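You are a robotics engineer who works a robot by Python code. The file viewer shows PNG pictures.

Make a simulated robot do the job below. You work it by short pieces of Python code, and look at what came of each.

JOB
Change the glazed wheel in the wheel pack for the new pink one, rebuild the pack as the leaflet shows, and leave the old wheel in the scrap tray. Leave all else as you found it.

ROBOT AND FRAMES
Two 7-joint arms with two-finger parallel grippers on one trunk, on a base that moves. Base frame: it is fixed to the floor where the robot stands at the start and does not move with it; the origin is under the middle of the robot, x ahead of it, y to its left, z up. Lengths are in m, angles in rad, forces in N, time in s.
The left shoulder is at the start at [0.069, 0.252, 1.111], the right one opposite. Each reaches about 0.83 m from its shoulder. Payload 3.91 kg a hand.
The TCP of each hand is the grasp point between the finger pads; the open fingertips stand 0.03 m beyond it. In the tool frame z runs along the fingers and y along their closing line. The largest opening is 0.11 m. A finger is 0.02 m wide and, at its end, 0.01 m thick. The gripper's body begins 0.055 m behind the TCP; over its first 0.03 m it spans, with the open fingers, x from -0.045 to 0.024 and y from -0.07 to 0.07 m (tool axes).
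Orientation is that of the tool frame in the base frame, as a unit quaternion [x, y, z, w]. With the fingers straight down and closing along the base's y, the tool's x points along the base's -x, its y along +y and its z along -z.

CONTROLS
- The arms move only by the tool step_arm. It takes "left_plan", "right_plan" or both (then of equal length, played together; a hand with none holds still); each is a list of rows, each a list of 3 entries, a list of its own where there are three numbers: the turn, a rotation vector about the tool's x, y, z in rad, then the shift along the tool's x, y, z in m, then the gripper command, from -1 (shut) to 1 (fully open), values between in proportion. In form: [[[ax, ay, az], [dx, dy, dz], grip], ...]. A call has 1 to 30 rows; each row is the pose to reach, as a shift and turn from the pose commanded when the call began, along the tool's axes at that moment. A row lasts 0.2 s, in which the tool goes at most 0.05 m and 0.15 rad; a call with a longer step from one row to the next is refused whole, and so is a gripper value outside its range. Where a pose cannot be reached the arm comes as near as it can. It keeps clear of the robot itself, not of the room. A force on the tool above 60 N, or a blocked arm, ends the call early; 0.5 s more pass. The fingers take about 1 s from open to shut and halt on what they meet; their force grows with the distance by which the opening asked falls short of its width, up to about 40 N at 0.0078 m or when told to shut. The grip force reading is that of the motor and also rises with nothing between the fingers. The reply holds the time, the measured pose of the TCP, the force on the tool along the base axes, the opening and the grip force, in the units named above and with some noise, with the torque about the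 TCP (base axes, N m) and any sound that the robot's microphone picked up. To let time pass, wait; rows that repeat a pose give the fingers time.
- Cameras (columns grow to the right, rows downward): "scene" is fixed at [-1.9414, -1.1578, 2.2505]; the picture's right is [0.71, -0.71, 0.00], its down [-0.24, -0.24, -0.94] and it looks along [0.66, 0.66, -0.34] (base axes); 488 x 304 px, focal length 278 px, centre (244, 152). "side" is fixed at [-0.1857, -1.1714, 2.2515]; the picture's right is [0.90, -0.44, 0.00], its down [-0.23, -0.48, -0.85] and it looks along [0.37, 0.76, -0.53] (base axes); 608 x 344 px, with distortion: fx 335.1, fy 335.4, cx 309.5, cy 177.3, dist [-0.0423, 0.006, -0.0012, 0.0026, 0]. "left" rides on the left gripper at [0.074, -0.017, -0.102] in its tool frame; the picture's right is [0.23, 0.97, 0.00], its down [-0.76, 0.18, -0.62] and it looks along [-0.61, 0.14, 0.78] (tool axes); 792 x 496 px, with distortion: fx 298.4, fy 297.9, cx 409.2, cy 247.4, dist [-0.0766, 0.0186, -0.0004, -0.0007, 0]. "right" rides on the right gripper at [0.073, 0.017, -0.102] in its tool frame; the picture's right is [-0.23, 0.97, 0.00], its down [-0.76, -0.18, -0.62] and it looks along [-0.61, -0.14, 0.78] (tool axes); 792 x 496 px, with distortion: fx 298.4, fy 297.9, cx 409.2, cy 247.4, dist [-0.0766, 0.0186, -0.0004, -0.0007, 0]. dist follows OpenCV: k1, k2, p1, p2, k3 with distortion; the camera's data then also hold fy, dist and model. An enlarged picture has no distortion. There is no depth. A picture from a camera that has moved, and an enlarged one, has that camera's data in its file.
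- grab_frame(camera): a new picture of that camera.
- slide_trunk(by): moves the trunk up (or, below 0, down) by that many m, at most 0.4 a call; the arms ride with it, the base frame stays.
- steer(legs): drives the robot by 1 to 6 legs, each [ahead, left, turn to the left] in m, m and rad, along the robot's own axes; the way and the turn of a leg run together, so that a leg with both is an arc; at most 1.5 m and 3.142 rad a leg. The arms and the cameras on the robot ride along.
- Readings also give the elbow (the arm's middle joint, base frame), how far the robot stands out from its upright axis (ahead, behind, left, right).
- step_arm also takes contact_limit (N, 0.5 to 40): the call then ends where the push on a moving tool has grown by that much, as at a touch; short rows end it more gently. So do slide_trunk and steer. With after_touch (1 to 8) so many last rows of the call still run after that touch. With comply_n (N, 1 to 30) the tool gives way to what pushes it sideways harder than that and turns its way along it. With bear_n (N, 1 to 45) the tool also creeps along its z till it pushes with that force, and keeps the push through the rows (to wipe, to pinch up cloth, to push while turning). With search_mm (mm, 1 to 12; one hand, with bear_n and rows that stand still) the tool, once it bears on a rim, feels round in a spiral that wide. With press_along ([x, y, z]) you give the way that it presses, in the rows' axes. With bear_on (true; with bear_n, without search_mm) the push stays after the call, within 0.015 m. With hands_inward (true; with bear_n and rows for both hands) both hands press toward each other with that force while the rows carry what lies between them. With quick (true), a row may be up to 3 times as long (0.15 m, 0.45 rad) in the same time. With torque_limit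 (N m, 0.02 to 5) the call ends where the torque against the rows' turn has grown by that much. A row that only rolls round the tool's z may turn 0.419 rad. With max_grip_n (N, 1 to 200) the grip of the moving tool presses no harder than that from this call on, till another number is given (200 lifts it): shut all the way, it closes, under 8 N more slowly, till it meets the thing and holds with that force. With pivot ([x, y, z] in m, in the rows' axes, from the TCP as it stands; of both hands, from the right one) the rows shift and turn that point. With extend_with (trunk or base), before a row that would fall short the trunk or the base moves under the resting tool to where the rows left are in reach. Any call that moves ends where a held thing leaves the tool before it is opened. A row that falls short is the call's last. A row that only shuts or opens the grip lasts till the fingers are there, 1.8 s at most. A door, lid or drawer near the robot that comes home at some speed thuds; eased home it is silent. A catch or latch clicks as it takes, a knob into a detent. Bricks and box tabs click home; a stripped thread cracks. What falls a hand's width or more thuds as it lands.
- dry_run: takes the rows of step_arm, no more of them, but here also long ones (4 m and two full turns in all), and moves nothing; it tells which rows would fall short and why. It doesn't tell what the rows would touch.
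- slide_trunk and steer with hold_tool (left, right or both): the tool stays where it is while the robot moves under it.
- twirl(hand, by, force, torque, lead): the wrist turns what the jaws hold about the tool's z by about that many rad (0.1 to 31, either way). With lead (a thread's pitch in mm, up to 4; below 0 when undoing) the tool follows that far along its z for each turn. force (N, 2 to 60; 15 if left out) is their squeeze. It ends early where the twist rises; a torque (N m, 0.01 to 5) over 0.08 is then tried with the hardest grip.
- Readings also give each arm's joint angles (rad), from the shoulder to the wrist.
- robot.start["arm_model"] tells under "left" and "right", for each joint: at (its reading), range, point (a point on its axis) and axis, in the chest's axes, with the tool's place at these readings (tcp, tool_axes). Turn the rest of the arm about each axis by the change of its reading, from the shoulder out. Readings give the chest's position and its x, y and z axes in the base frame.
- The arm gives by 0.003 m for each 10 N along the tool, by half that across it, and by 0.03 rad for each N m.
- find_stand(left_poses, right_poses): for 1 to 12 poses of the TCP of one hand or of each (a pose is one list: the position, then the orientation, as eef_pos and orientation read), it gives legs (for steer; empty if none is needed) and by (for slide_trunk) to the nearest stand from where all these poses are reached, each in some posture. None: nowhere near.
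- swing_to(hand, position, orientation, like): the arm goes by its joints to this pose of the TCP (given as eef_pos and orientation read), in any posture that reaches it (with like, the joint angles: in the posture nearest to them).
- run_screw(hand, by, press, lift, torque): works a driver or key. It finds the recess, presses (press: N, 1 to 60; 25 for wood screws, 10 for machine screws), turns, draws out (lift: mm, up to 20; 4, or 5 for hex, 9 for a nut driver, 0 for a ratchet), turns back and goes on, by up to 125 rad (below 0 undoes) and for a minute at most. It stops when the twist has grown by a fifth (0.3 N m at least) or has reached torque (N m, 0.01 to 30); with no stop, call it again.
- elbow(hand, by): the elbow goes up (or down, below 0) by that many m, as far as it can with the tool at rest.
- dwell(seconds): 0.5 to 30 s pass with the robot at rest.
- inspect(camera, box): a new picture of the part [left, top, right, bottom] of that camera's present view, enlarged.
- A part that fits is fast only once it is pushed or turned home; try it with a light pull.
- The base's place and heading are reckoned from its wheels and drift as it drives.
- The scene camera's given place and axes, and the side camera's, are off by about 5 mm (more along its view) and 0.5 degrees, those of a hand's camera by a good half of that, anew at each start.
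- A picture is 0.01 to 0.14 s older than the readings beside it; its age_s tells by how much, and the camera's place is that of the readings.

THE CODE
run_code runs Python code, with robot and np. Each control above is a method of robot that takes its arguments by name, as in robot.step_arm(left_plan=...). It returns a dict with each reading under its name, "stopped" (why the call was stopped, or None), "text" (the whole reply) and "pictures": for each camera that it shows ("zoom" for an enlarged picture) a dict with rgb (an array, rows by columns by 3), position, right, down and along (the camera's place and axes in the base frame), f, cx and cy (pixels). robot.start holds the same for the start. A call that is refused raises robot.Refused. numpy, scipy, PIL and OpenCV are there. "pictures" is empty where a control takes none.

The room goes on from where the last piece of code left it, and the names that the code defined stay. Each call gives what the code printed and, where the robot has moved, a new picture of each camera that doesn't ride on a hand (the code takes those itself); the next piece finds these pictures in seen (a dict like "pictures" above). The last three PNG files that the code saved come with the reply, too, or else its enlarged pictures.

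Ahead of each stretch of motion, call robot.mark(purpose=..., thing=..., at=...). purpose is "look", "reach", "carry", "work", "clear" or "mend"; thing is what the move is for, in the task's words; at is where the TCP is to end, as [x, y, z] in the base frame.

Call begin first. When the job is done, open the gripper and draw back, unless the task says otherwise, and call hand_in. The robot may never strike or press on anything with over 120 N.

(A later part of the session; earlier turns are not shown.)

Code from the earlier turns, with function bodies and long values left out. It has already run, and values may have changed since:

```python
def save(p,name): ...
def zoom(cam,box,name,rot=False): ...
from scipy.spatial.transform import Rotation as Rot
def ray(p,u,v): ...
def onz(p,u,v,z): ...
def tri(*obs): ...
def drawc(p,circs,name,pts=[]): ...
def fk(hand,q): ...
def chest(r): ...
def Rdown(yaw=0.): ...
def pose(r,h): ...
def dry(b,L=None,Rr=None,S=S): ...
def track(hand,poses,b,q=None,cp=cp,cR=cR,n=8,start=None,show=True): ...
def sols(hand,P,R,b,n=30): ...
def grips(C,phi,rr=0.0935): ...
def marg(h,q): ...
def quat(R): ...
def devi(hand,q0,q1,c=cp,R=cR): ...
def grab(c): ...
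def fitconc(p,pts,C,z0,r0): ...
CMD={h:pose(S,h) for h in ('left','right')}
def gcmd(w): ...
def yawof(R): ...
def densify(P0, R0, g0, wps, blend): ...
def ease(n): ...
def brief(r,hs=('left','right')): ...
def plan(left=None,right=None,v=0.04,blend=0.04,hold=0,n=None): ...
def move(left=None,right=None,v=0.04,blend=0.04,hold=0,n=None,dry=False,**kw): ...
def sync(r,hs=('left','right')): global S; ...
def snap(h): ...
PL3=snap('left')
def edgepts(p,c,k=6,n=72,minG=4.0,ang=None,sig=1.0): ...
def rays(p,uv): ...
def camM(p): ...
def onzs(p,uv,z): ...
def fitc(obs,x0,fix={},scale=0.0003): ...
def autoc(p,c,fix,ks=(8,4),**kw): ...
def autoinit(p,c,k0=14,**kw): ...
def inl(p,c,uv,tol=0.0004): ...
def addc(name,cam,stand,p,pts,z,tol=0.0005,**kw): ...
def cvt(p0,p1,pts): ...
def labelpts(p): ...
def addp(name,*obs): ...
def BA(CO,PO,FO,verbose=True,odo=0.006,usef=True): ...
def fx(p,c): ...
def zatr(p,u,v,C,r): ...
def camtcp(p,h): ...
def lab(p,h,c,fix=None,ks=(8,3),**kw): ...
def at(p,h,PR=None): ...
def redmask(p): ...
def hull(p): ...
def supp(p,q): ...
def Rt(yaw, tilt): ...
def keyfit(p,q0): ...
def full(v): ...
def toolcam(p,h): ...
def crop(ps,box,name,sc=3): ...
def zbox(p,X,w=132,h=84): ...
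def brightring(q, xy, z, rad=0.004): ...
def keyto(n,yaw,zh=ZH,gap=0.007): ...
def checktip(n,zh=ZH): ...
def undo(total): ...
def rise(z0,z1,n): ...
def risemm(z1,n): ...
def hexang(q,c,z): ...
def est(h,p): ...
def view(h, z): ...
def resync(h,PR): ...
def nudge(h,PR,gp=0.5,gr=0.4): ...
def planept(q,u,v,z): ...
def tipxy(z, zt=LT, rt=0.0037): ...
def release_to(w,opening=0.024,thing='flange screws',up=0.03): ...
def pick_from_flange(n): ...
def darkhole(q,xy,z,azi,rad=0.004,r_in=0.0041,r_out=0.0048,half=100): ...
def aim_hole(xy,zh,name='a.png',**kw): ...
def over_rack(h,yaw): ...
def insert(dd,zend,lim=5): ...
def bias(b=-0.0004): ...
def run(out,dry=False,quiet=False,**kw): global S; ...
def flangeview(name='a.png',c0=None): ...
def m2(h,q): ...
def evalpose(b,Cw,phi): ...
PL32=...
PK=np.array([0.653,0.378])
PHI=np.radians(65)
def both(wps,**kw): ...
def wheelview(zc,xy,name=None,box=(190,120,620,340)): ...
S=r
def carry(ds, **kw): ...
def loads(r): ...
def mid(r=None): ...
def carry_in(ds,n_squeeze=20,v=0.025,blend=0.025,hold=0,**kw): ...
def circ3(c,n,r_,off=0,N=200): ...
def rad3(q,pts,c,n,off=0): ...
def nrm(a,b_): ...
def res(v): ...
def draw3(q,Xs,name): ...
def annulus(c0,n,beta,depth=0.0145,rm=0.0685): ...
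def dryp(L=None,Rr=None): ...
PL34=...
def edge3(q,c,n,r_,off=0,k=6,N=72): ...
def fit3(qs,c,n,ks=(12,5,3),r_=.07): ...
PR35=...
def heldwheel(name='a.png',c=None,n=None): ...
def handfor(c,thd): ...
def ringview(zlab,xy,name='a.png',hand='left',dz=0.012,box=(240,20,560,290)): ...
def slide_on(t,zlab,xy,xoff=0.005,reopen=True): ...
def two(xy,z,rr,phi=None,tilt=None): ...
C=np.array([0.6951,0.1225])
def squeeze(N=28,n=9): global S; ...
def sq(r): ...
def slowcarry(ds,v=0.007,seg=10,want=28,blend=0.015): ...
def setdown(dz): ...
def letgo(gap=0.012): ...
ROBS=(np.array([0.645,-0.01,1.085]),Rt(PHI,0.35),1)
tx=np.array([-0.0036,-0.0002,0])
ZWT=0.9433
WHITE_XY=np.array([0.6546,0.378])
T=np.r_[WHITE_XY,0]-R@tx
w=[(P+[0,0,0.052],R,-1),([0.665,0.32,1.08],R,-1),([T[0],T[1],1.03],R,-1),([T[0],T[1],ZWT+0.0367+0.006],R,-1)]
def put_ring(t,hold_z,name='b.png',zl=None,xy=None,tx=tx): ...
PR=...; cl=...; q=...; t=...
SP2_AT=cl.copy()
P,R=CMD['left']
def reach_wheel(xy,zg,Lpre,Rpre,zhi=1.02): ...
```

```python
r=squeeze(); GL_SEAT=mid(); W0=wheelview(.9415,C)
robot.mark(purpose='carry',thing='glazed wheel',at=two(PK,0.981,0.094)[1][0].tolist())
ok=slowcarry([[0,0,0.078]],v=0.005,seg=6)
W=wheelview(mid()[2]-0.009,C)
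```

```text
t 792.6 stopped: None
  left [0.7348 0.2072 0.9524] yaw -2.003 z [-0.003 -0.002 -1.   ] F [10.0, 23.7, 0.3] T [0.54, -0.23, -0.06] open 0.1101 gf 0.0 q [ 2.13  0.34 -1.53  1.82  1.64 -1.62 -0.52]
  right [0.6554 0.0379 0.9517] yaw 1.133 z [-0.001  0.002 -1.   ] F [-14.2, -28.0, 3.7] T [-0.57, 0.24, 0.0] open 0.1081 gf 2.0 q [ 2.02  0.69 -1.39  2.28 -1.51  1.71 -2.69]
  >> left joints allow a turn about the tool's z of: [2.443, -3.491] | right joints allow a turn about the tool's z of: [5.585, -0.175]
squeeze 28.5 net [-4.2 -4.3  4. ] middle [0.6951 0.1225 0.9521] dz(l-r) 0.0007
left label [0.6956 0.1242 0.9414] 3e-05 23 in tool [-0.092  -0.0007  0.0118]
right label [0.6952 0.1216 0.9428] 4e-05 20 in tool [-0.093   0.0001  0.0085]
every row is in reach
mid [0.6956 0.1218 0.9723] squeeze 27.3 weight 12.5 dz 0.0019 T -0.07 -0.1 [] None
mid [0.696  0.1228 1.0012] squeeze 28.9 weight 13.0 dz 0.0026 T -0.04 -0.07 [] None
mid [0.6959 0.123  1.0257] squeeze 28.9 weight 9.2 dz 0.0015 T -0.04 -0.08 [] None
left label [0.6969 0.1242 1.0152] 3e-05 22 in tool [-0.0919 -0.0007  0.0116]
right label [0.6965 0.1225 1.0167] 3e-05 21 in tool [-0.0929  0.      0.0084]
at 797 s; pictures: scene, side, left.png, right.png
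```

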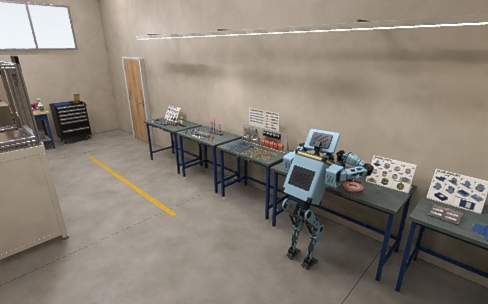

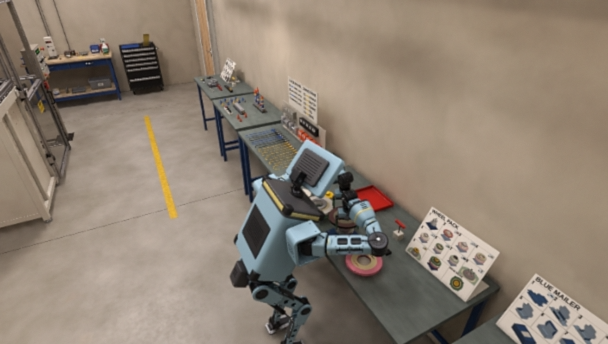

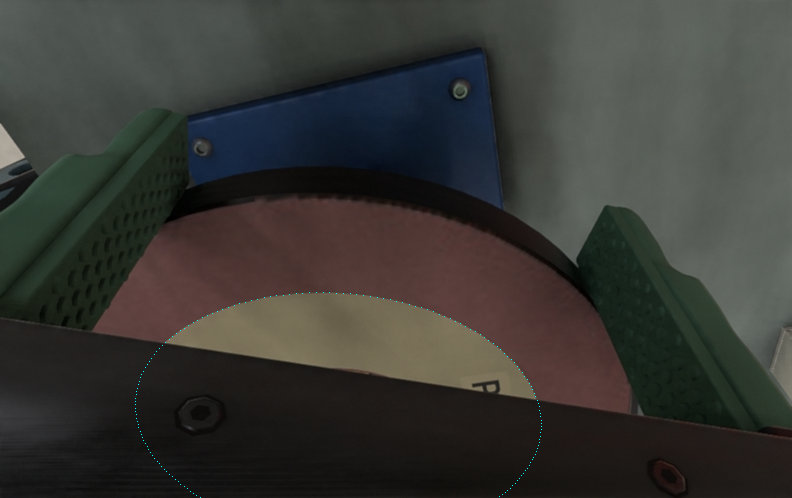

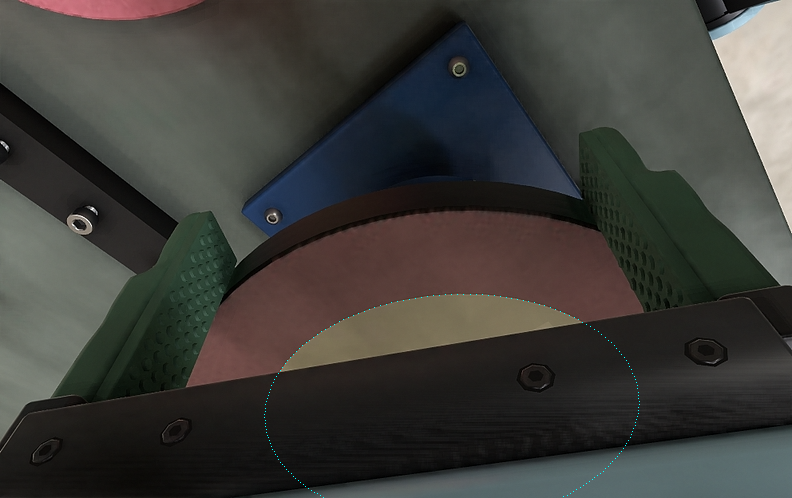

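```python
W_GLAZED_REF=W; GL_UP=mid()
GLREF={h:(zoom(h,[250,120,510,260],'x.png')) for h in ('left','right')}; GLREF_PR={h:est(h,GLREF[h]) for h in GLREF}
m=mid(); T=np.r_[SP2_AT[:2]-m[:2],0]; up=np.array([0,0,1.083-m[2]])
ok=slowcarry([up,T*0.55+up,T*0.88+[0,0,1.03-m[2]],T+[0,0,1.0-m[2]],T+[0,0,0.987-m[2]]],v=0.009,seg=14)
W=wheelview(mid()[2]-0.009,mid()[:2])
```

```text
every row is in reach
mid [0.6865 0.1821 1.0833] squeeze 33.1 weight 8.4 dz 0.0015 T -0.1 0.04 [] None
mid [0.6673 0.2981 1.063 ] squeeze 29.9 weight 10.6 dz 0.0030 T -0.13 -0.08 [] None
mid [0.6544 0.3793 0.9878] squeeze 28.4 weight 10.1 dz 0.0026 T -0.04 0.01 [] None
left label [0.6543 0.3807 0.9777] 2e-05 23 in tool [-0.0916 -0.001   0.0115]
right label [0.6558 0.3784 0.9777] 4e-05 19 in tool [-0.093   0.0002  0.009 ]
at 807 s; pictures: scene, side, x.png, left.png, right.png
```

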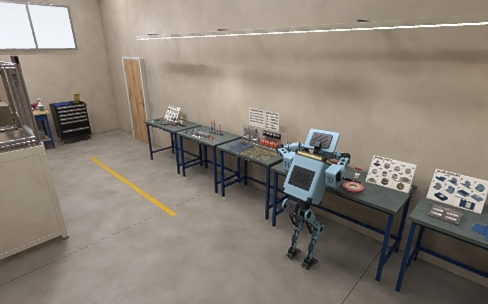

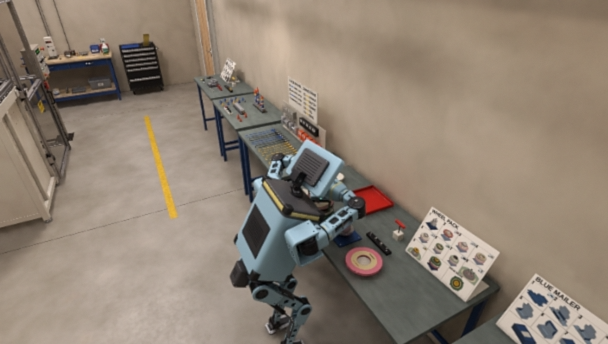

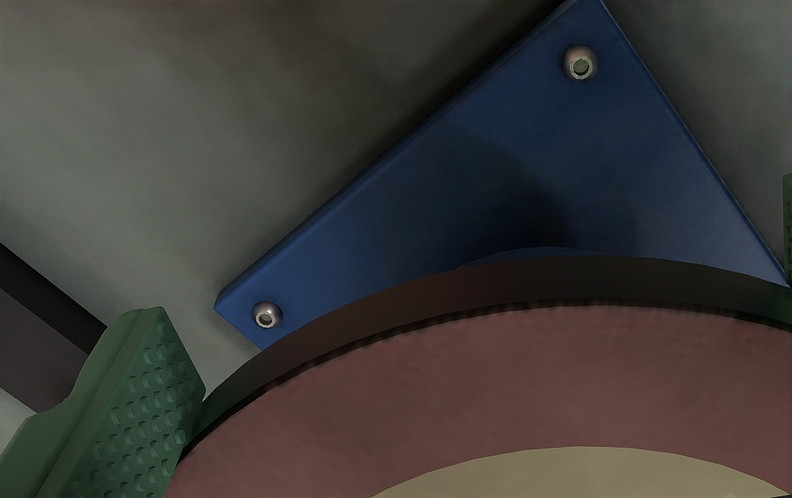

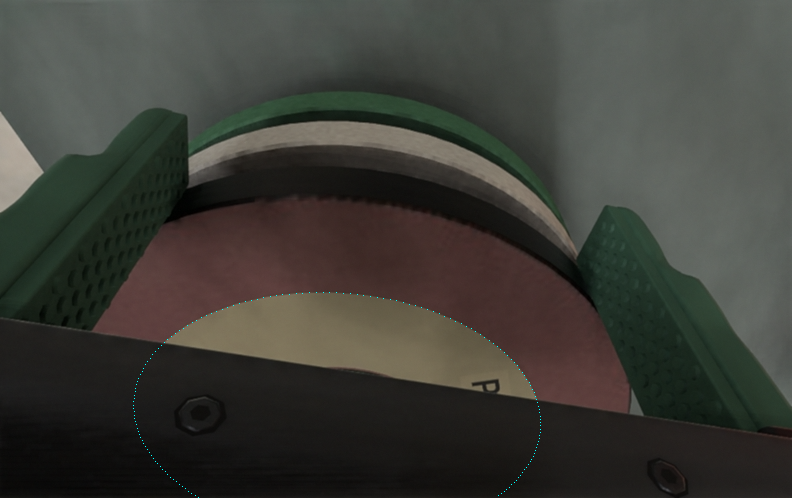

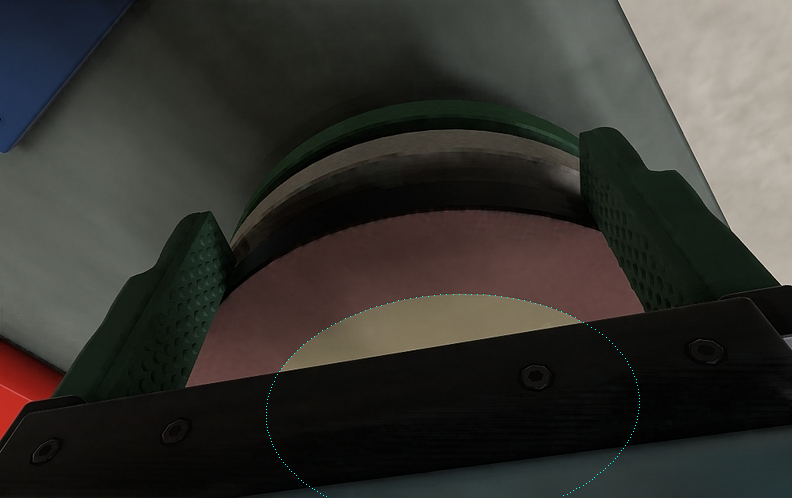

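```python
if setdown(0.0072):
    GL_AT=mid()
    robot.mark(purpose='clear',thing='glazed wheel',at=(CMD['right'][0]+[0,-0.01,0.1]).tolist())
    r=letgo(0.014); W=wheelview(0.9713,GL_AT[:2])
ql=fx(PL34,'left'); ql2=fx(PL32,'left'); qr=fx(PR35,'right')
print([onz(ql,u,v_,.895) for u,v_ in [(597,268),(605,275),(641,40),(660,22),(790,247)]],[onz(ql2,u,v_,.895) for u,v_ in [(570,165),(580,172),(790,137)]])
q=fx(PL3,'left'); print([onz(q,u,v_,.895) for u,v_ in [(560,195),(598,310),(775,252)]])
```

```text
mid [0.6541 0.3798 0.9829] squeeze 29.4 weight 2.8
mid [0.6537 0.38   0.982 ] squeeze 30.0 weight -0.5
t 810.7 stopped: None
  left [0.6951 0.4686 0.984 ] yaw -2.010 z [-0.016 -0.034 -0.999] F [0.4, 0.2, -0.9] T [0.02, 0.02, 0.0] open 0.1101 gf 0.0 q [ 2.14  1.16 -1.42  2.18  1.74 -1.7  -0.97]
  right [0.6107 0.2891 0.9825] yaw 1.134 z [ 0.017  0.032 -0.999] F [-0.7, 0.5, 0.5] T [0.0, 0.03, 0.02] open 0.1078 gf 0.1 q [ 2.26 -0.09 -1.52  1.81 -1.42  1.54 -2.38]
  >> left joints allow a turn about the tool's z of: [1.92, -4.014] | right joints allow a turn about the tool's z of: [5.411, -0.524]
left label [0.654  0.3802 0.9713] 4e-05 21 in tool [-0.0972  0.0006  0.0164]
right label [0.6524 0.3777 0.9745] 6e-05 18 in tool [-0.0974 -0.      0.0114]
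[array([0.8912, 0.2474, 0.895 ]), array([0.9035, 0.2329, 0.895 ]), array([0.885 , 0.4786, 0.895 ]), array([0.8959, 0.4875, 0.895 ]), array([1.119 , 0.2318, 0.895 ])] [array([0.8924, 0.2367, 0.895 ]), array([0.9037, 0.227 , 0.895 ]), array([1.1082, 0.2265, 0.895 ])]
[array([0.8828, 0.2215, 0.895 ]), array([1.145 , 0.2208, 0.895 ]), array([1.1587, 0.4825, 0.895 ])]
at 811 s; pictures: scene, side, left.png, right.png
```

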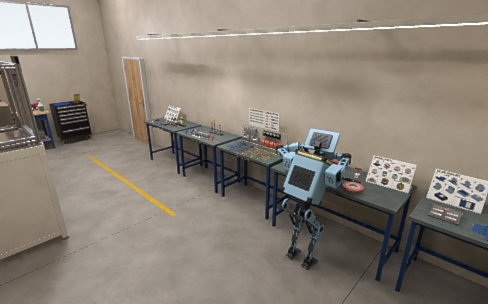

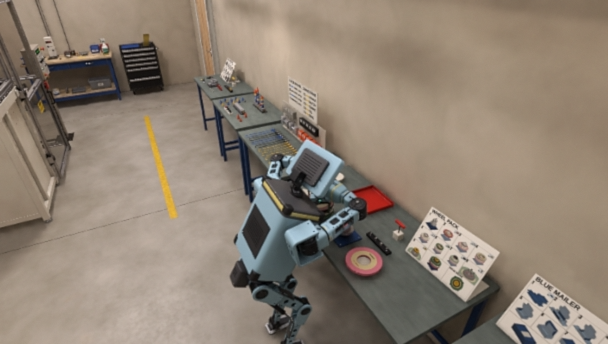

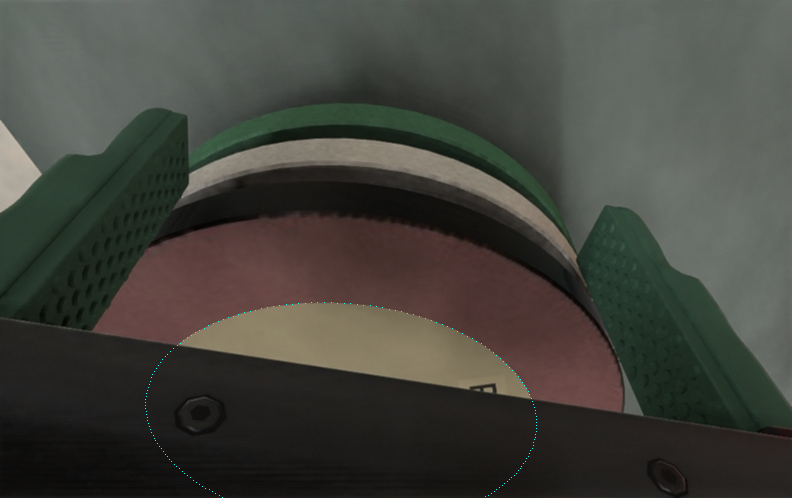

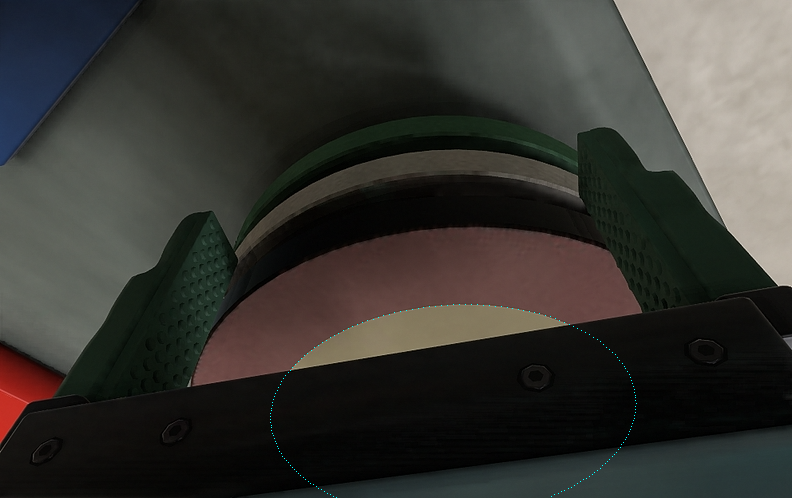

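```python
GXY=np.array([0.6538,0.3795]); ZGL=0.9713
def ringgrip(xy,ztop,az,depth=0.0145):
    rad=np.array([np.cos(az),np.sin(az),0]); return np.r_[xy,ztop]+0.0684*rad+[0,0,0.03-depth],Rdown(az+np.pi/2)
Pg,Rg=ringgrip(GXY,ZGL,np.radians(-110)); print(Pg,Rg[:,1])
o=np.array([np.cos(PHI),np.sin(PHI),0]); Pl,Pr=CMD['left'][0],CMD['right'][0]; g=gcmd(0.08)
Lw=[(Pl+0.004*o+[0,0,0.012],None,1),(Pl+0.006*o+[0,0,0.06],None,1),([0.68,0.42,1.055],Rdown(-1.3),g),(Pg+[0,0,0.06],Rg,g),(Pg+[0,0,0.03],Rg,g)]
Rw=[(Pr-0.004*o+[0,0,0.012],None,1),(Pr-0.006*o+[0,0,0.06],None,1),([0.60,0.24,1.085],Rdown(PHI),1),([0.61,0.08,1.095],Rdown(PHI),1),ROBS]
out=plan(Lw,Rw,v=0.035,blend=0.015)
outR=plan(None,Rw,n=int(len(out['left'])*0.8),blend=0.015)['right']; out['right']=outR+[outR[-1]]*(len(out['left'])-len(outR))
print(min(np.linalg.norm(a[0]-b_[0]) for a,b_ in zip(out['left'],out['right'])),max(np.linalg.norm(a[0]-b_[0]) for a,b_ in zip(outR[1:],outR[:-1])))
robot.mark(purpose='reach',thing='glazed wheel',at=Pg.tolist())
t=run(out,dry=True)
if 'every row' in t:
    r=run(out); c3,n3,PR=heldwheel('a.png',np.r_[GXY,ZGL],np.array([0,0,1.]))
```

```text
[0.6304 0.3152 0.9868] [0.342  0.9397 0.    ]
0.20544597681386664 0.02774007876634315
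every row is in reach
t 815.2 stopped: None
  left [0.6295 0.3151 1.0178] yaw -0.352 z [-0.004  0.003 -1.   ] F [-0.3, 0.8, 0.1] T [0.0, 0.01, -0.02] open 0.0798 gf 0.0 q [ 2.43  0.72 -1.56  2.31  1.93 -1.57  1.25]
  right [ 0.645  -0.0111  1.0836] yaw 1.138 z [ 0.149  0.308 -0.94 ] F [-0.4, -0.1, -0.3] T [0.0, -0.01, 0.04] open 0.1078 gf 0.1 q [ 2.16  1.   -1.04  2.35 -1.21  1.61 -2.86]
  >> left joints allow a turn about the tool's z of: [4.363, -1.92] | right joints allow a turn about the tool's z of: [5.934, -0.175]
wheel [0.6525 0.3793 0.9712] [-0.0012  0.0032  1.    ] 3e-05 in tool [0.0004 0.0675 0.0463] [ 0.0063  0.0034 -1.    ] lowest [0.6155 0.4721 0.9549]
at 815 s; pictures: scene, side, a.png
```

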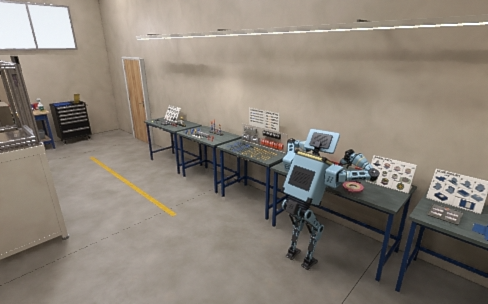

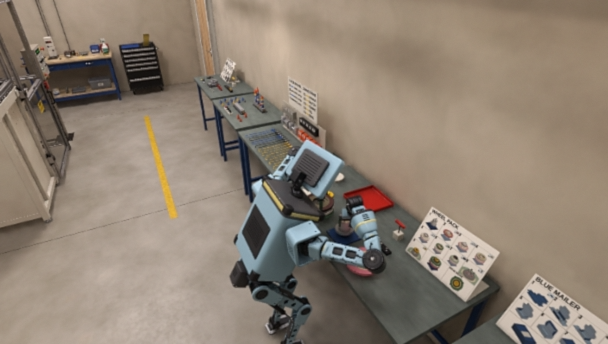

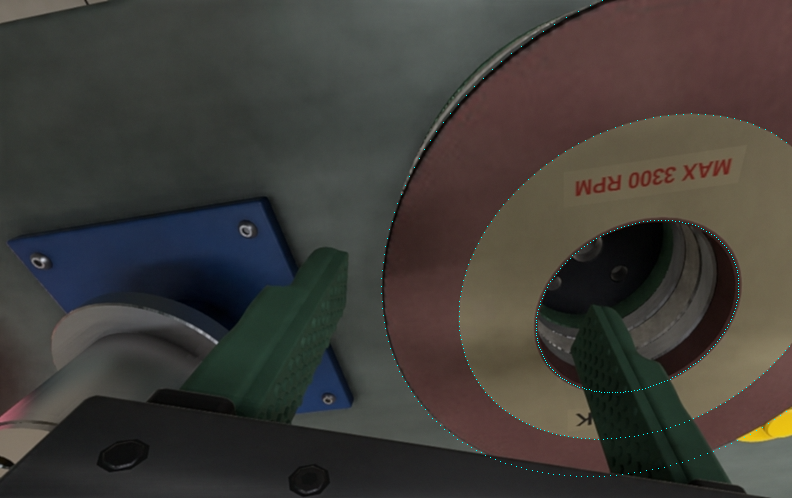

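```python
P,R=CMD['left']; P1=P+R@np.array([0.0004,-0.0009,0.0303])
r=move([(P1,R,gcmd(0.074))],v=0.008)
r=move([(P1,R,-1)],n=1,hold=2,max_grip_n=200)
robot.mark(purpose='carry',thing='glazed wheel',at=[0.95,0.358,0.9])
r=move([(P1+[0,0,0.012],R,-1)],v=0.004,hold=2)
c3,n3,PR=heldwheel('a.png',np.r_[GXY,ZGL+0.01],np.array([0,0,1.]))
```

```text
t 816.9 stopped: None
  left [0.6299 0.3138 0.9849] yaw -0.352 z [-0.004  0.001 -1.   ] F [-0.5, 0.2, 0.4] T [0.02, -0.01, -0.01] open 0.0738 gf 0.0 q [ 2.37  0.71 -1.61  2.35  1.84 -1.53  1.27]
  >> left joints allow a turn about the tool's z of: [4.363, -1.745]
t 817.9 stopped: None
  left [0.629  0.314  0.9851] yaw -0.352 z [-0.004  0.001 -1.   ] F [1.2, -0.3, 0.6] T [-0.06, 0.07, -0.08] open 0.0622 gf 39.9 q [ 2.37  0.71 -1.61  2.35  1.83 -1.53  1.27]
  >> left joints allow a turn about the tool's z of: [4.363, -1.745]
t 820.5 stopped: None
  left [0.6285 0.3143 0.998 ] yaw -0.346 z [-0.002  0.    -1.   ] F [0.3, 0.5, -9.7] T [-0.59, 0.24, -0.01] open 0.0622 gf 40.0 q [ 2.39  0.71 -1.58  2.34  1.87 -1.55  1.27]
  >> left joints allow a turn about the tool's z of: [4.363, -1.745]
wheel [0.6502 0.3787 0.9831] [0.     0.0044 1.    ] 5e-05 in tool [0.0015 0.068  0.0147] [ 0.0045  0.0032 -1.    ] lowest [0.6502 0.4786 0.9667]
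at 821 s; pictures: scene, side, a.png
```

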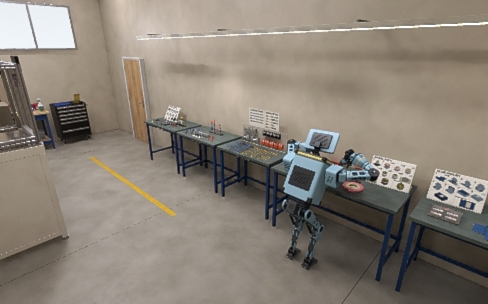

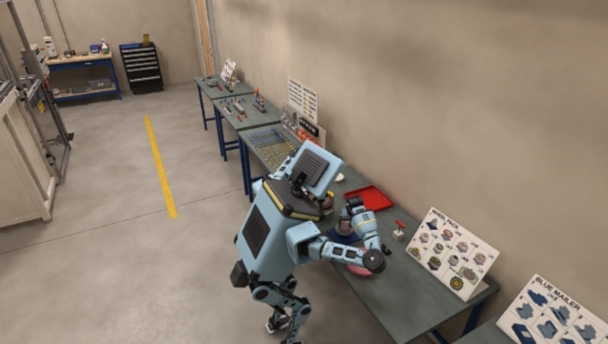

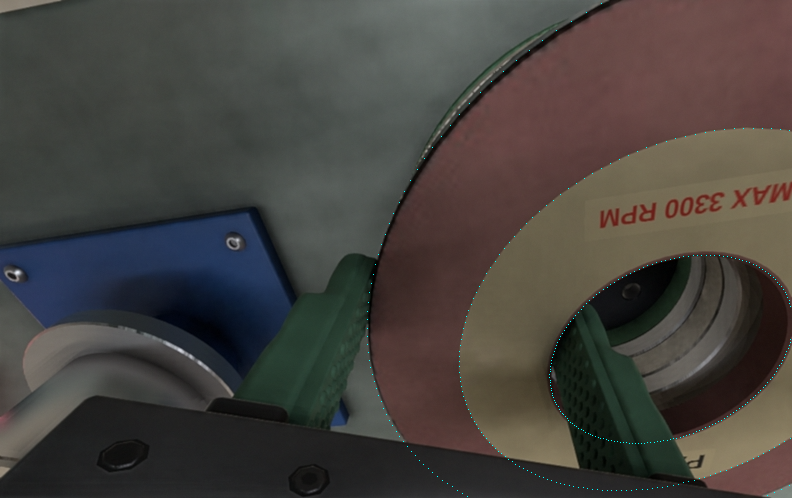

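```python
Tc=np.array([0.0015,0.068,0.0147])
def hf(c,yaw): R=Rdown(yaw); return (np.array(c)-R@Tc,R,-1)
w=[hf([0.66,0.379,0.995],-0.36),hf([0.86,0.368,0.995],-1.05),hf([1.0,0.359,0.965],-1.52),hf([1.018,0.358,0.925],-np.pi/2)]
t=move(w,dry=True)
if 'every row' in t:
    r=move(w,v=0.022,blend=0.02); P1,R1=pose(r,'left')
    c3,n3,PR=heldwheel('a.png',P1+R1@Tc,np.array([0,0,1.])); PL40=grab('left'); save(PL40,'b.png'); zoom('side',[335,175,405,225],'c.png')
```

```text
every row is in reach
t 826.4 stopped: None
  left [0.9503 0.3548 0.9383] yaw -1.568 z [-0.004  0.004 -1.   ] F [-0.2, 0.8, -10.9] T [0.0, 0.68, -0.01] open 0.0622 gf 40.1 q [ 2.15  0.33 -1.61  0.94  1.63 -1.59 -0.96]
  >> left joints allow a turn about the tool's z of: [1.92, -4.014]
wheel [1.0181 0.3571 0.9233] [0.0082 0.0004 1.    ] 5e-05 in tool [0.0014 0.068  0.0147] [ 0.005   0.0036 -1.    ] lowest [1.1178 0.3626 0.9065]
at 826 s; pictures: scene, side, a.png, b.png, c.png
```

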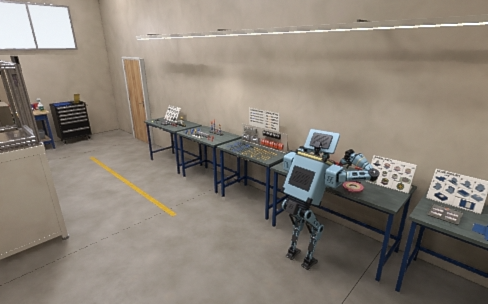

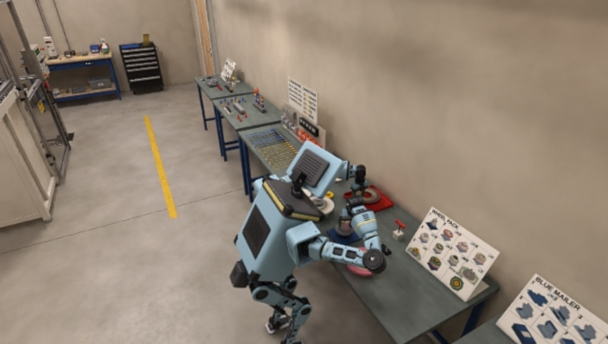

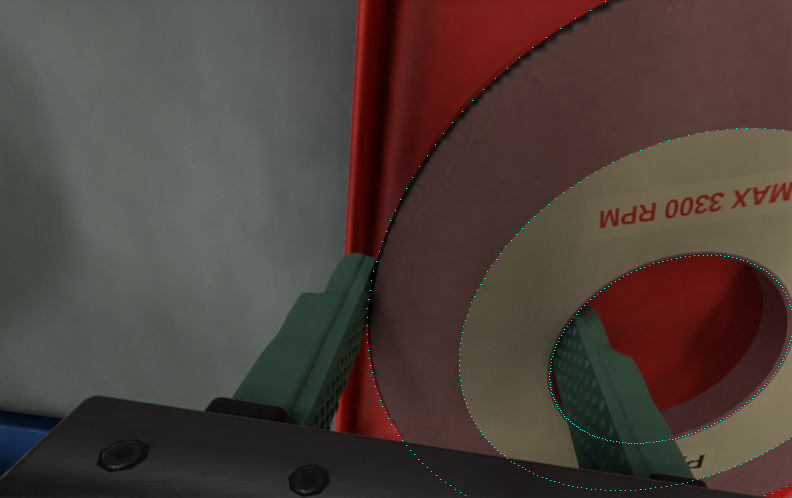

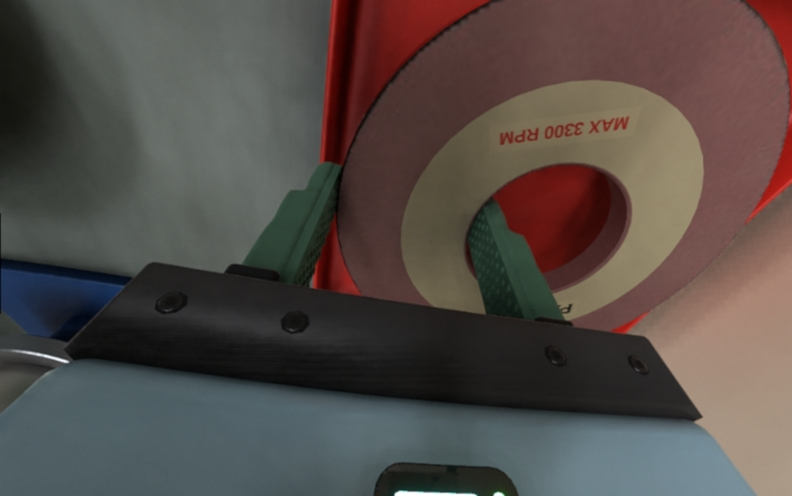

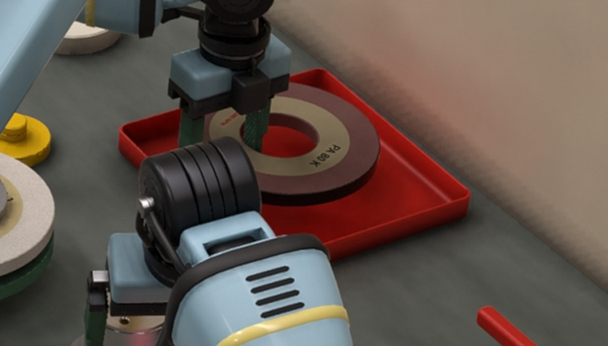

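```python
q,PR=view('left',PL40); print([onz(q,u,v_,.89) for u,v_ in [(331,10),(338,10),(323,140),(328,140)]])
zs=zoom('side',[335,175,405,225],'x.png'); qs=fx(zs,'side'); print([onz(qs,u,v_,.89) for u,v_ in [(120,128),(322,69),(470,192)]])
P,R=CMD['left']
r=move([(P+[0.006,0,-0.012],R,-1),(P+[0.006,0,-0.034],R,-1)],v=0.006,blend=0.003)
P,R=CMD['left']
r=move([(P+[0,0,-0.012],R,-1)],v=0.002,contact_limit=7)
P1,R1=pose(r,'left'); c3,n3,PR=heldwheel('a.png',P1+R1@Tc,np.array([0,0,1.]))
```

```text
[array([0.9034, 0.4215, 0.89  ]), array([0.9061, 0.4221, 0.89  ]), array([0.904, 0.368, 0.89 ]), array([0.9065, 0.3686, 0.89  ])]
[array([0.9076, 0.4782, 0.89  ]), array([1.1595, 0.4783, 0.89  ]), array([1.161 , 0.2309, 0.89  ])]
t 828.5 stopped: None
  left [0.9564 0.3553 0.9045] yaw -1.568 z [-0.007  0.004 -1.   ] F [-0.4, 0.0, -10.9] T [0.05, 0.68, -0.02] open 0.0622 gf 40.4 q [ 2.05  0.3  -1.6   0.87  1.58 -1.54 -1.  ]
  >> left joints allow a turn about the tool's z of: [1.92, -4.014]
t 830.2 stopped: None
  left [0.9558 0.3547 0.8957] yaw -1.568 z [-0.     0.003 -1.   ] F [0.5, -0.8, -5.6] T [-0.04, 0.51, -0.01] open 0.0622 gf 39.8 q [ 2.04  0.3  -1.6   0.88  1.56 -1.52 -0.99]
  >> left joints allow a turn about the tool's z of: [1.92, -4.014]
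wheel [1.024  0.357  0.8807] [0.0047 0.001  1.    ] 4e-05 in tool [0.0014 0.068  0.0148] [ 0.0054  0.0035 -1.    ] lowest [1.1217 0.3782 0.8642]
at 830 s; pictures: scene, side, x.png, a.png
```

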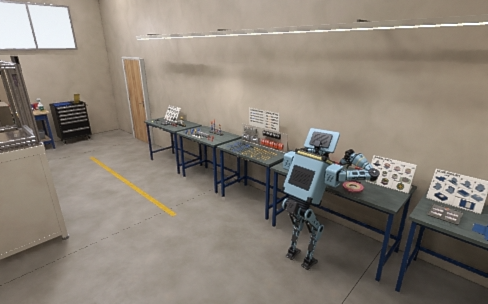

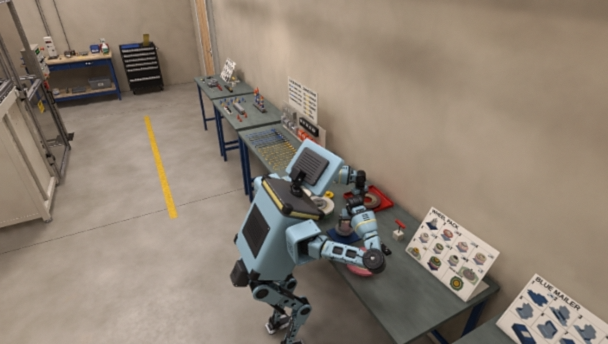

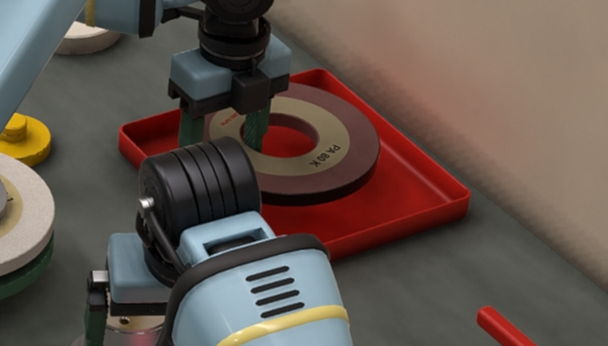

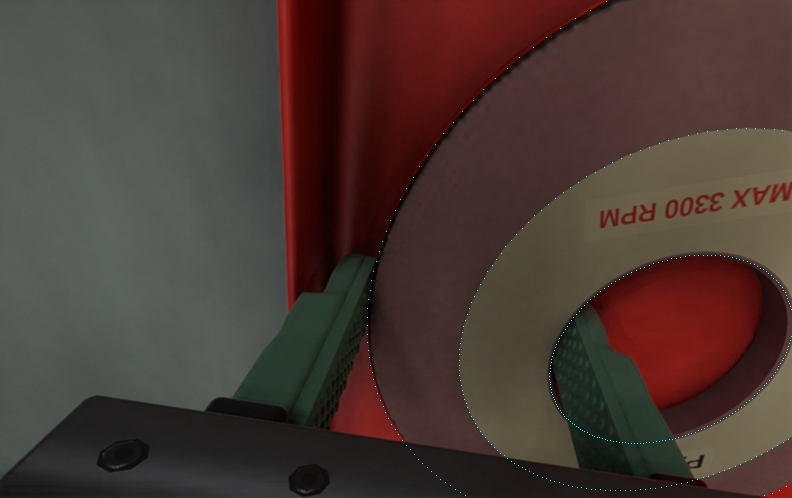

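```python
z=zoom('left',[230,120,400,280],'a.png'); q,PR=view('left',z); z0=zoom('left',[100,0,620,330],'x.png'); qt=toolcam(z0,'left'); q0,_=view('left',z0)
for uv in [(302,293),(327,290),(340,262),(275,345)]:
    o_,d=ray(qt,*uv); X=o_+d*(0.0097-o_[0])/d[0]; print(uv,X,PR[0]+PR[1]@X)
for zz in (0.885,0.89,0.895): print(zz,[onz(q0,u,v_,zz)[0].round(4) for u,v_ in [(280,50),(291,50),(287,280),(297,280)]],[onz(fx(PL40,'left'),u,v_,zz)[0].round(4) for u,v_ in [(331,10),(323,140)]], onz(fx(PL34,'left'),620,150,zz)[0].round(4))
```

```text
(302, 293) [ 0.0097 -0.0472  0.0015] [0.9087 0.3648 0.8942]
(327, 290) [ 0.0097 -0.0419  0.0055] [0.9141 0.3648 0.8901]
(340, 262) [ 0.0097 -0.0426  0.0234] [0.9133 0.3649 0.8723]
(275, 345) [ 0.0097 -0.0458 -0.0219] [0.9102 0.3647 0.9176]
0.885 [np.float64(0.9023), np.float64(0.9045), np.float64(0.9018), np.float64(0.9046)] [np.float64(0.9021), np.float64(0.9028)] 0.8929
0.89 [np.float64(0.9041), np.float64(0.9062), np.float64(0.9036), np.float64(0.9062)] [np.float64(0.9031), np.float64(0.9039)] 0.8896
0.895 [np.float64(0.9058), np.float64(0.9078), np.float64(0.9053), np.float64(0.9078)] [np.float64(0.9042), np.float64(0.9049)] 0.8864
at 830 s; pictures: a.png, x.png
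```

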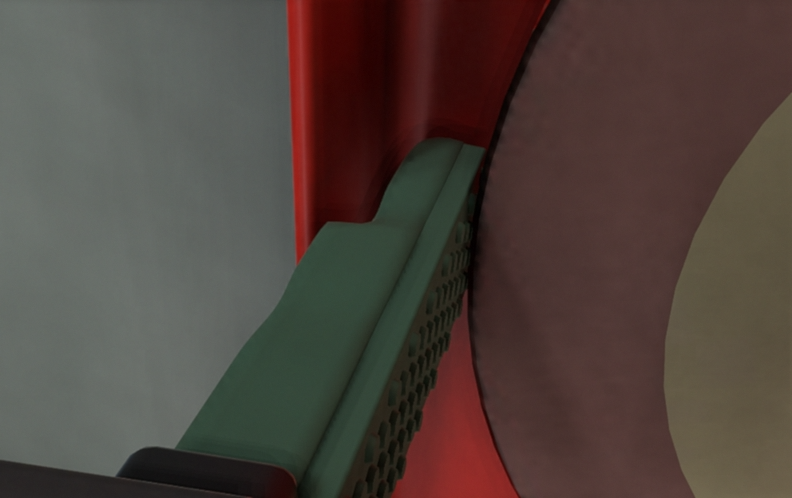

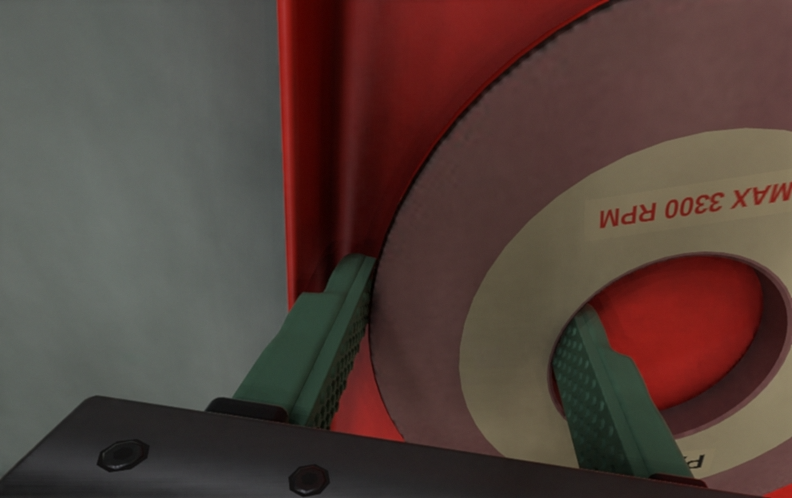

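```python
P,R=CMD['left']
r=move([(P+[0,0,-0.001],R,-1)],n=1,quiet=True)
robot.mark(purpose='clear',thing='glazed wheel',at=(P+[0,0,0.08]).tolist())
r=move([(P+[0,0,-0.001],R,gcmd(0.07))],n=1,hold=1)
nudge('left',pose(S,'left'),0.6,0.4); P,R=CMD['left']
r=move([(P+[0,0,0.03],R,gcmd(0.07))],v=0.012); save(snap('left'),'a.png')
w=[(P+[-0.01,0,0.08],R,gcmd(0.075)),([0.80,0.28,1.07],Rdown(-1.9),gcmd(0.075)),([0.72,0.235,1.085],two(C,1,1)[0][1],gcmd(0.075))]
out=plan(w,v=0.04,blend=0.03); out['left']=[(a,b_,1.0 if a[2]>0.95 else g_) for a,b_,g_ in out['left']]
robot.mark(purpose='reach',thing='new pink wheel',at=[0.706,-0.047,0.913])
t=run(out,dry=True)
if 'every row' in t:
    r=run(out); PL41=snap('left'); PR41=snap('right'); save(PR41,'b.png'); zoom('side',[335,175,405,225],'c.png')
```

```text
t 832.8 stopped: None
  left [0.9546 0.3563 0.8952] yaw -1.568 z [-0.001  0.001 -1.   ] F [0.1, 0.0, 0.2] T [0.02, 0.02, -0.03] open 0.0701 gf 0.1 q [ 2.04  0.31 -1.59  0.89  1.56 -1.52 -0.99]
  >> left joints allow a turn about the tool's z of: [1.92, -4.014]
t 834.0 stopped: None
  left [0.9564 0.3548 0.9227] yaw -1.568 z [ 0.001  0.001 -1.   ] F [0.9, 0.9, -0.9] T [0.0, -0.01, 0.01] open 0.0701 gf 0.1 q [ 2.07  0.3  -1.57  0.88  1.57 -1.57 -0.99]
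  >> left joints allow a turn about the tool's z of: [1.92, -4.014]
every row is in reach
t 836.4 stopped: None
  left [0.7203 0.2361 1.0829] yaw -2.007 z [-0.013 -0.032 -0.999] F [-0.5, 0.9, 0.2] T [0.02, 0.0, -0.03] open 0.1097 gf 0.0 q [ 2.33  0.42 -1.38  1.81  1.89 -1.76 -0.55]
  >> left joints allow a turn about the tool's z of: [2.443, -3.84]
at 836 s; pictures: scene, side, a.png, b.png, c.png
```

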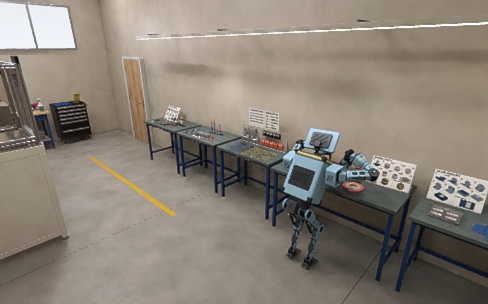

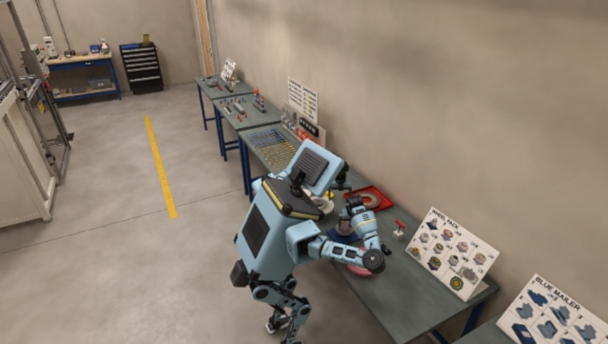

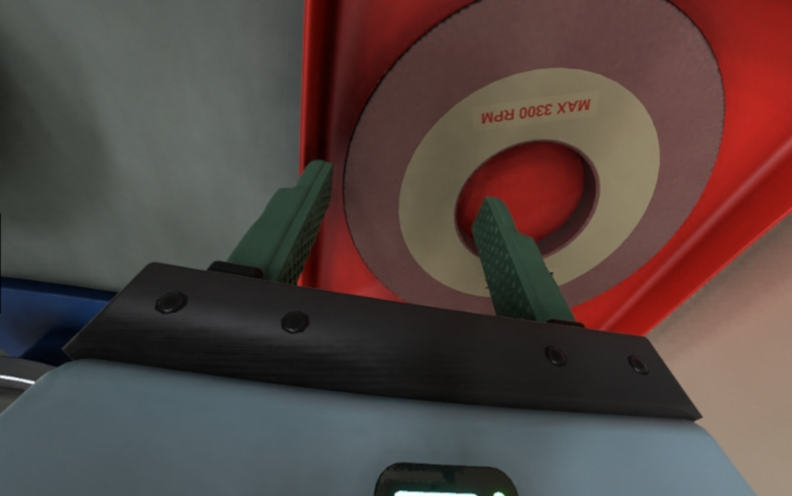

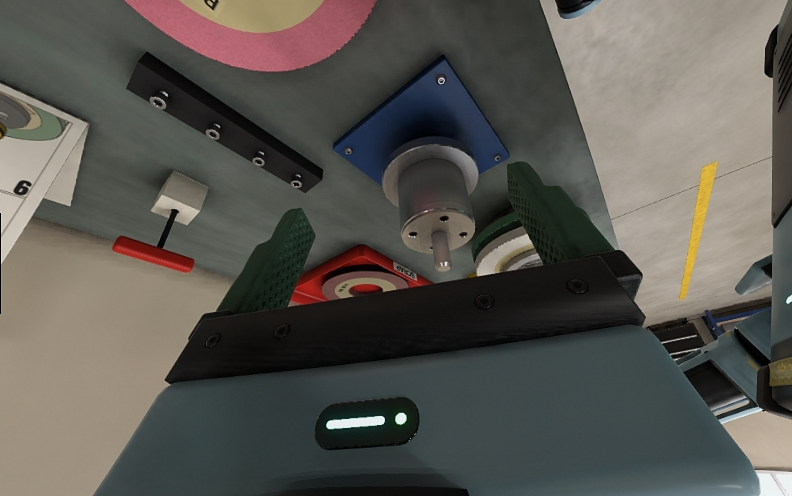

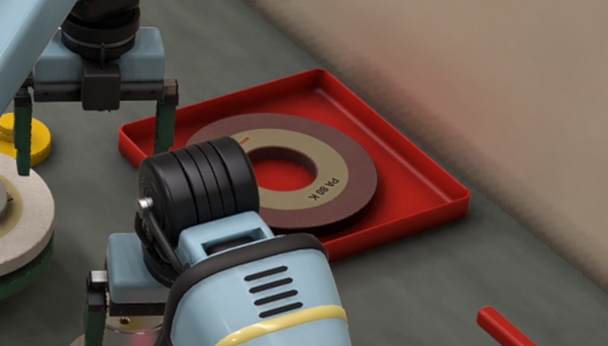

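```python
zR41=zoom('right',[325,45,520,275],'a.png'); zL41=zoom('left',[250,120,520,330],'b.png')
cp1,cR1=chest(S); B1=np.array(S['robot x, y, heading'][:2]); PINK=np.array([0.666,-0.132])
for b in ((0.286,-0.075),(0.27,-0.075),(0.27,-0.05),(0.27,-0.10),(0.255,-0.075)):
    print(b,[evalpose(b,[*xy,z],65) for xy,z in ((PINK,0.913),(PINK,1.085),(C,1.085),(C,0.95))])
```

```text
(0.286, -0.075) [(np.float64(0.13), ('R', np.int64(4))), (np.float64(0.25), ('R', np.int64(6))), (np.float64(0.16), ('L', np.int64(6))), (np.float64(0.31), ('R', np.int64(2)))]
(0.27, -0.075) [(np.float64(0.18), ('R', np.int64(4))), (np.float64(0.24), ('R', np.int64(6))), (np.float64(0.17), ('L', np.int64(6))), (np.float64(0.32), ('R', np.int64(2)))]
(0.27, -0.05) [(np.float64(0.15), ('R', np.int64(4))), (np.float64(0.22), ('R', np.int64(6))), (np.float64(0.18), ('L', np.int64(6))), (np.float64(0.39), ('R', np.int64(2)))]
(0.27, -0.1) [(np.float64(0.22), ('R', np.int64(4))), (np.float64(0.26), ('R', np.int64(6))), (np.float64(0.15), ('L', np.int64(6))), (np.float64(0.24), ('R', np.int64(2)))]
(0.255, -0.075) [(np.float64(0.23), ('R', np.int64(4))), (np.float64(0.23), ('R', np.int64(6))), (np.float64(0.17), ('L', np.int64(6))), (np.float64(0.32), ('R', np.int64(2)))]
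at 836 s; pictures: a.png, b.png
```

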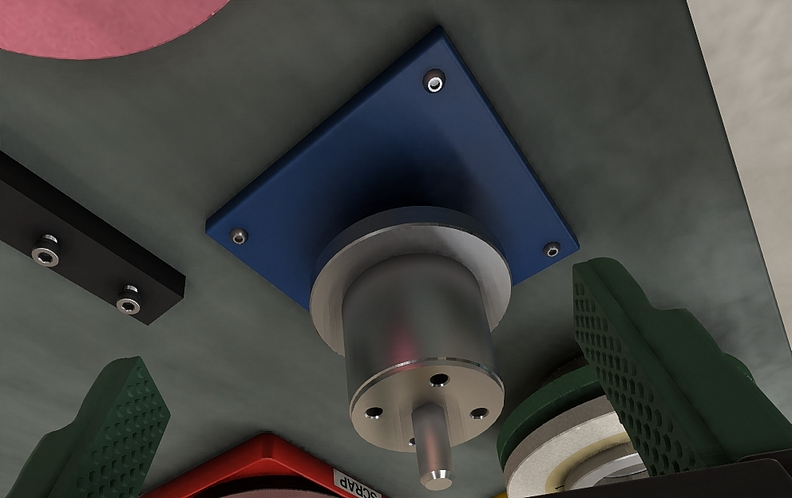

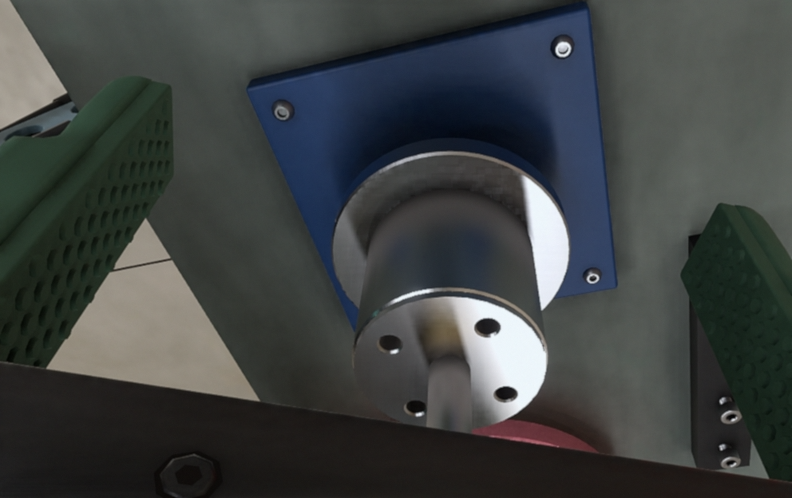

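```python
qr,PRr=view('right',zR41); ql,PRl=view('left',zL41)
print('NL',tri((qr,552,251),(ql,282,112)),'FR',tri((qr,239,238),(ql,592,277)))
for nm,q,pts in (('R',qr,dict(NR=(435,84),FR=(239,238),NL=(552,251))),('L',ql,dict(NL=(282,112),FL=(563,48),FR=(592,277)))):
    X={k_:onz(q,*p_,0.877)[:2] for k_,p_ in pts.items()}; print(nm,X,'centre',(X['NL']+X['FR'])/2,'diag',np.linalg.norm(X['NL']-X['FR']))
print('holes R',[onz(qr,u,v_,.995)[:2] for u,v_ in [(439,380),(373,414),(480,414)]],'L',[onz(ql,u,v_,.995)[:2] for u,v_ in [(390,344),(488,328),(505,395),(415,408)]])
robot.mark(purpose='reach',thing='new pink wheel',at=[0.626,-0.217,0.913])
r=robot.steer(legs=[[-0.016,-0.252,0]]); brief(r); print(r['robot x, y, heading']); sync(r)
CMD['left']=(CMD['left'][0],Rot.from_euler('z',yawof(CMD['left'][1])-(PHI-np.pi)).as_matrix()@two(C,1,1)[0][1]); CMD['right']=(CMD['right'][0],Rot.from_euler('z',yawof(CMD['right'][1])-PHI).as_matrix()@ROBS[1])
snap('left'); snap('right'); zR42=zoom('right',[300,60,560,280],'x.png'); qr,PRr=view('right',zR42); zL42=zoom('left',[230,60,560,300],'x.png'); ql,PRl=view('left',zL42)
cr,e,uv=autoc(qr,np.array([*PINK,.903,.07]),{3:.07},ks=(20,8,3)); print(cr,e); drawc(qr,[cr,np.r_[cr[:3],.1],np.r_[cr[:2],cr[2]-.016,.1]],'b.png')
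cl,e,uv=autoc(ql,np.array([*PINK,.903,.07]),{3:.07},ks=(20,8,3)); print(cl,e); drawc(ql,[cl,np.r_[cl[:3],.1],np.r_[cl[:2],cl[2]-.016,.1]],'a.png')
```

```text
NL (array([0.6274, 0.187 , 0.8742]), [0.0015, 0.0015]) FR (array([0.7627, 0.0571, 0.8744]), [0.0015, 0.0015])
R {'NR': array([0.6311, 0.0527]), 'FR': array([0.7627, 0.0555]), 'NL': array([0.6282, 0.1834])} centre [0.6954 0.1194] diag 0.18560239540486614
L {'NL': array([0.6269, 0.1886]), 'FL': array([0.7587, 0.1918]), 'FR': array([0.7612, 0.0602])} centre [0.6941 0.1244] diag 0.1857660128989638
holes R [array([0.6776, 0.1022]), array([0.7158, 0.1036]), array([0.6769, 0.14  ])] L [array([0.6757, 0.1414]), array([0.7128, 0.1421]), array([0.7131, 0.1049]), array([0.676 , 0.1044])]
t 839.2 stopped: None
  left [ 0.7045 -0.0078  1.0822] yaw -2.007 z [-0.016 -0.034 -0.999] F [0.3, 1.0, -0.4] T [-0.02, 0.0, 0.03] open 0.1097 gf 0.0 q [ 2.32  0.42 -1.38  1.81  1.89 -1.76 -0.55]
  right [ 0.6281 -0.2551  1.0843] yaw 1.138 z [ 0.149  0.308 -0.94 ] F [-0.6, 0.6, 0.4] T [-0.02, -0.01, -0.03] open 0.1078 gf 0.1 q [ 2.12  1.   -1.03  2.35 -1.23  1.61 -2.86]
[0.2685, -0.072, -0.0]
[ 0.6665 -0.1312  0.9035  0.07  ] 9e-05
[ 0.6659 -0.1281  0.903   0.07  ] 8e-05
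at 839 s; pictures: scene, side, x.png, b.png, a.png
```

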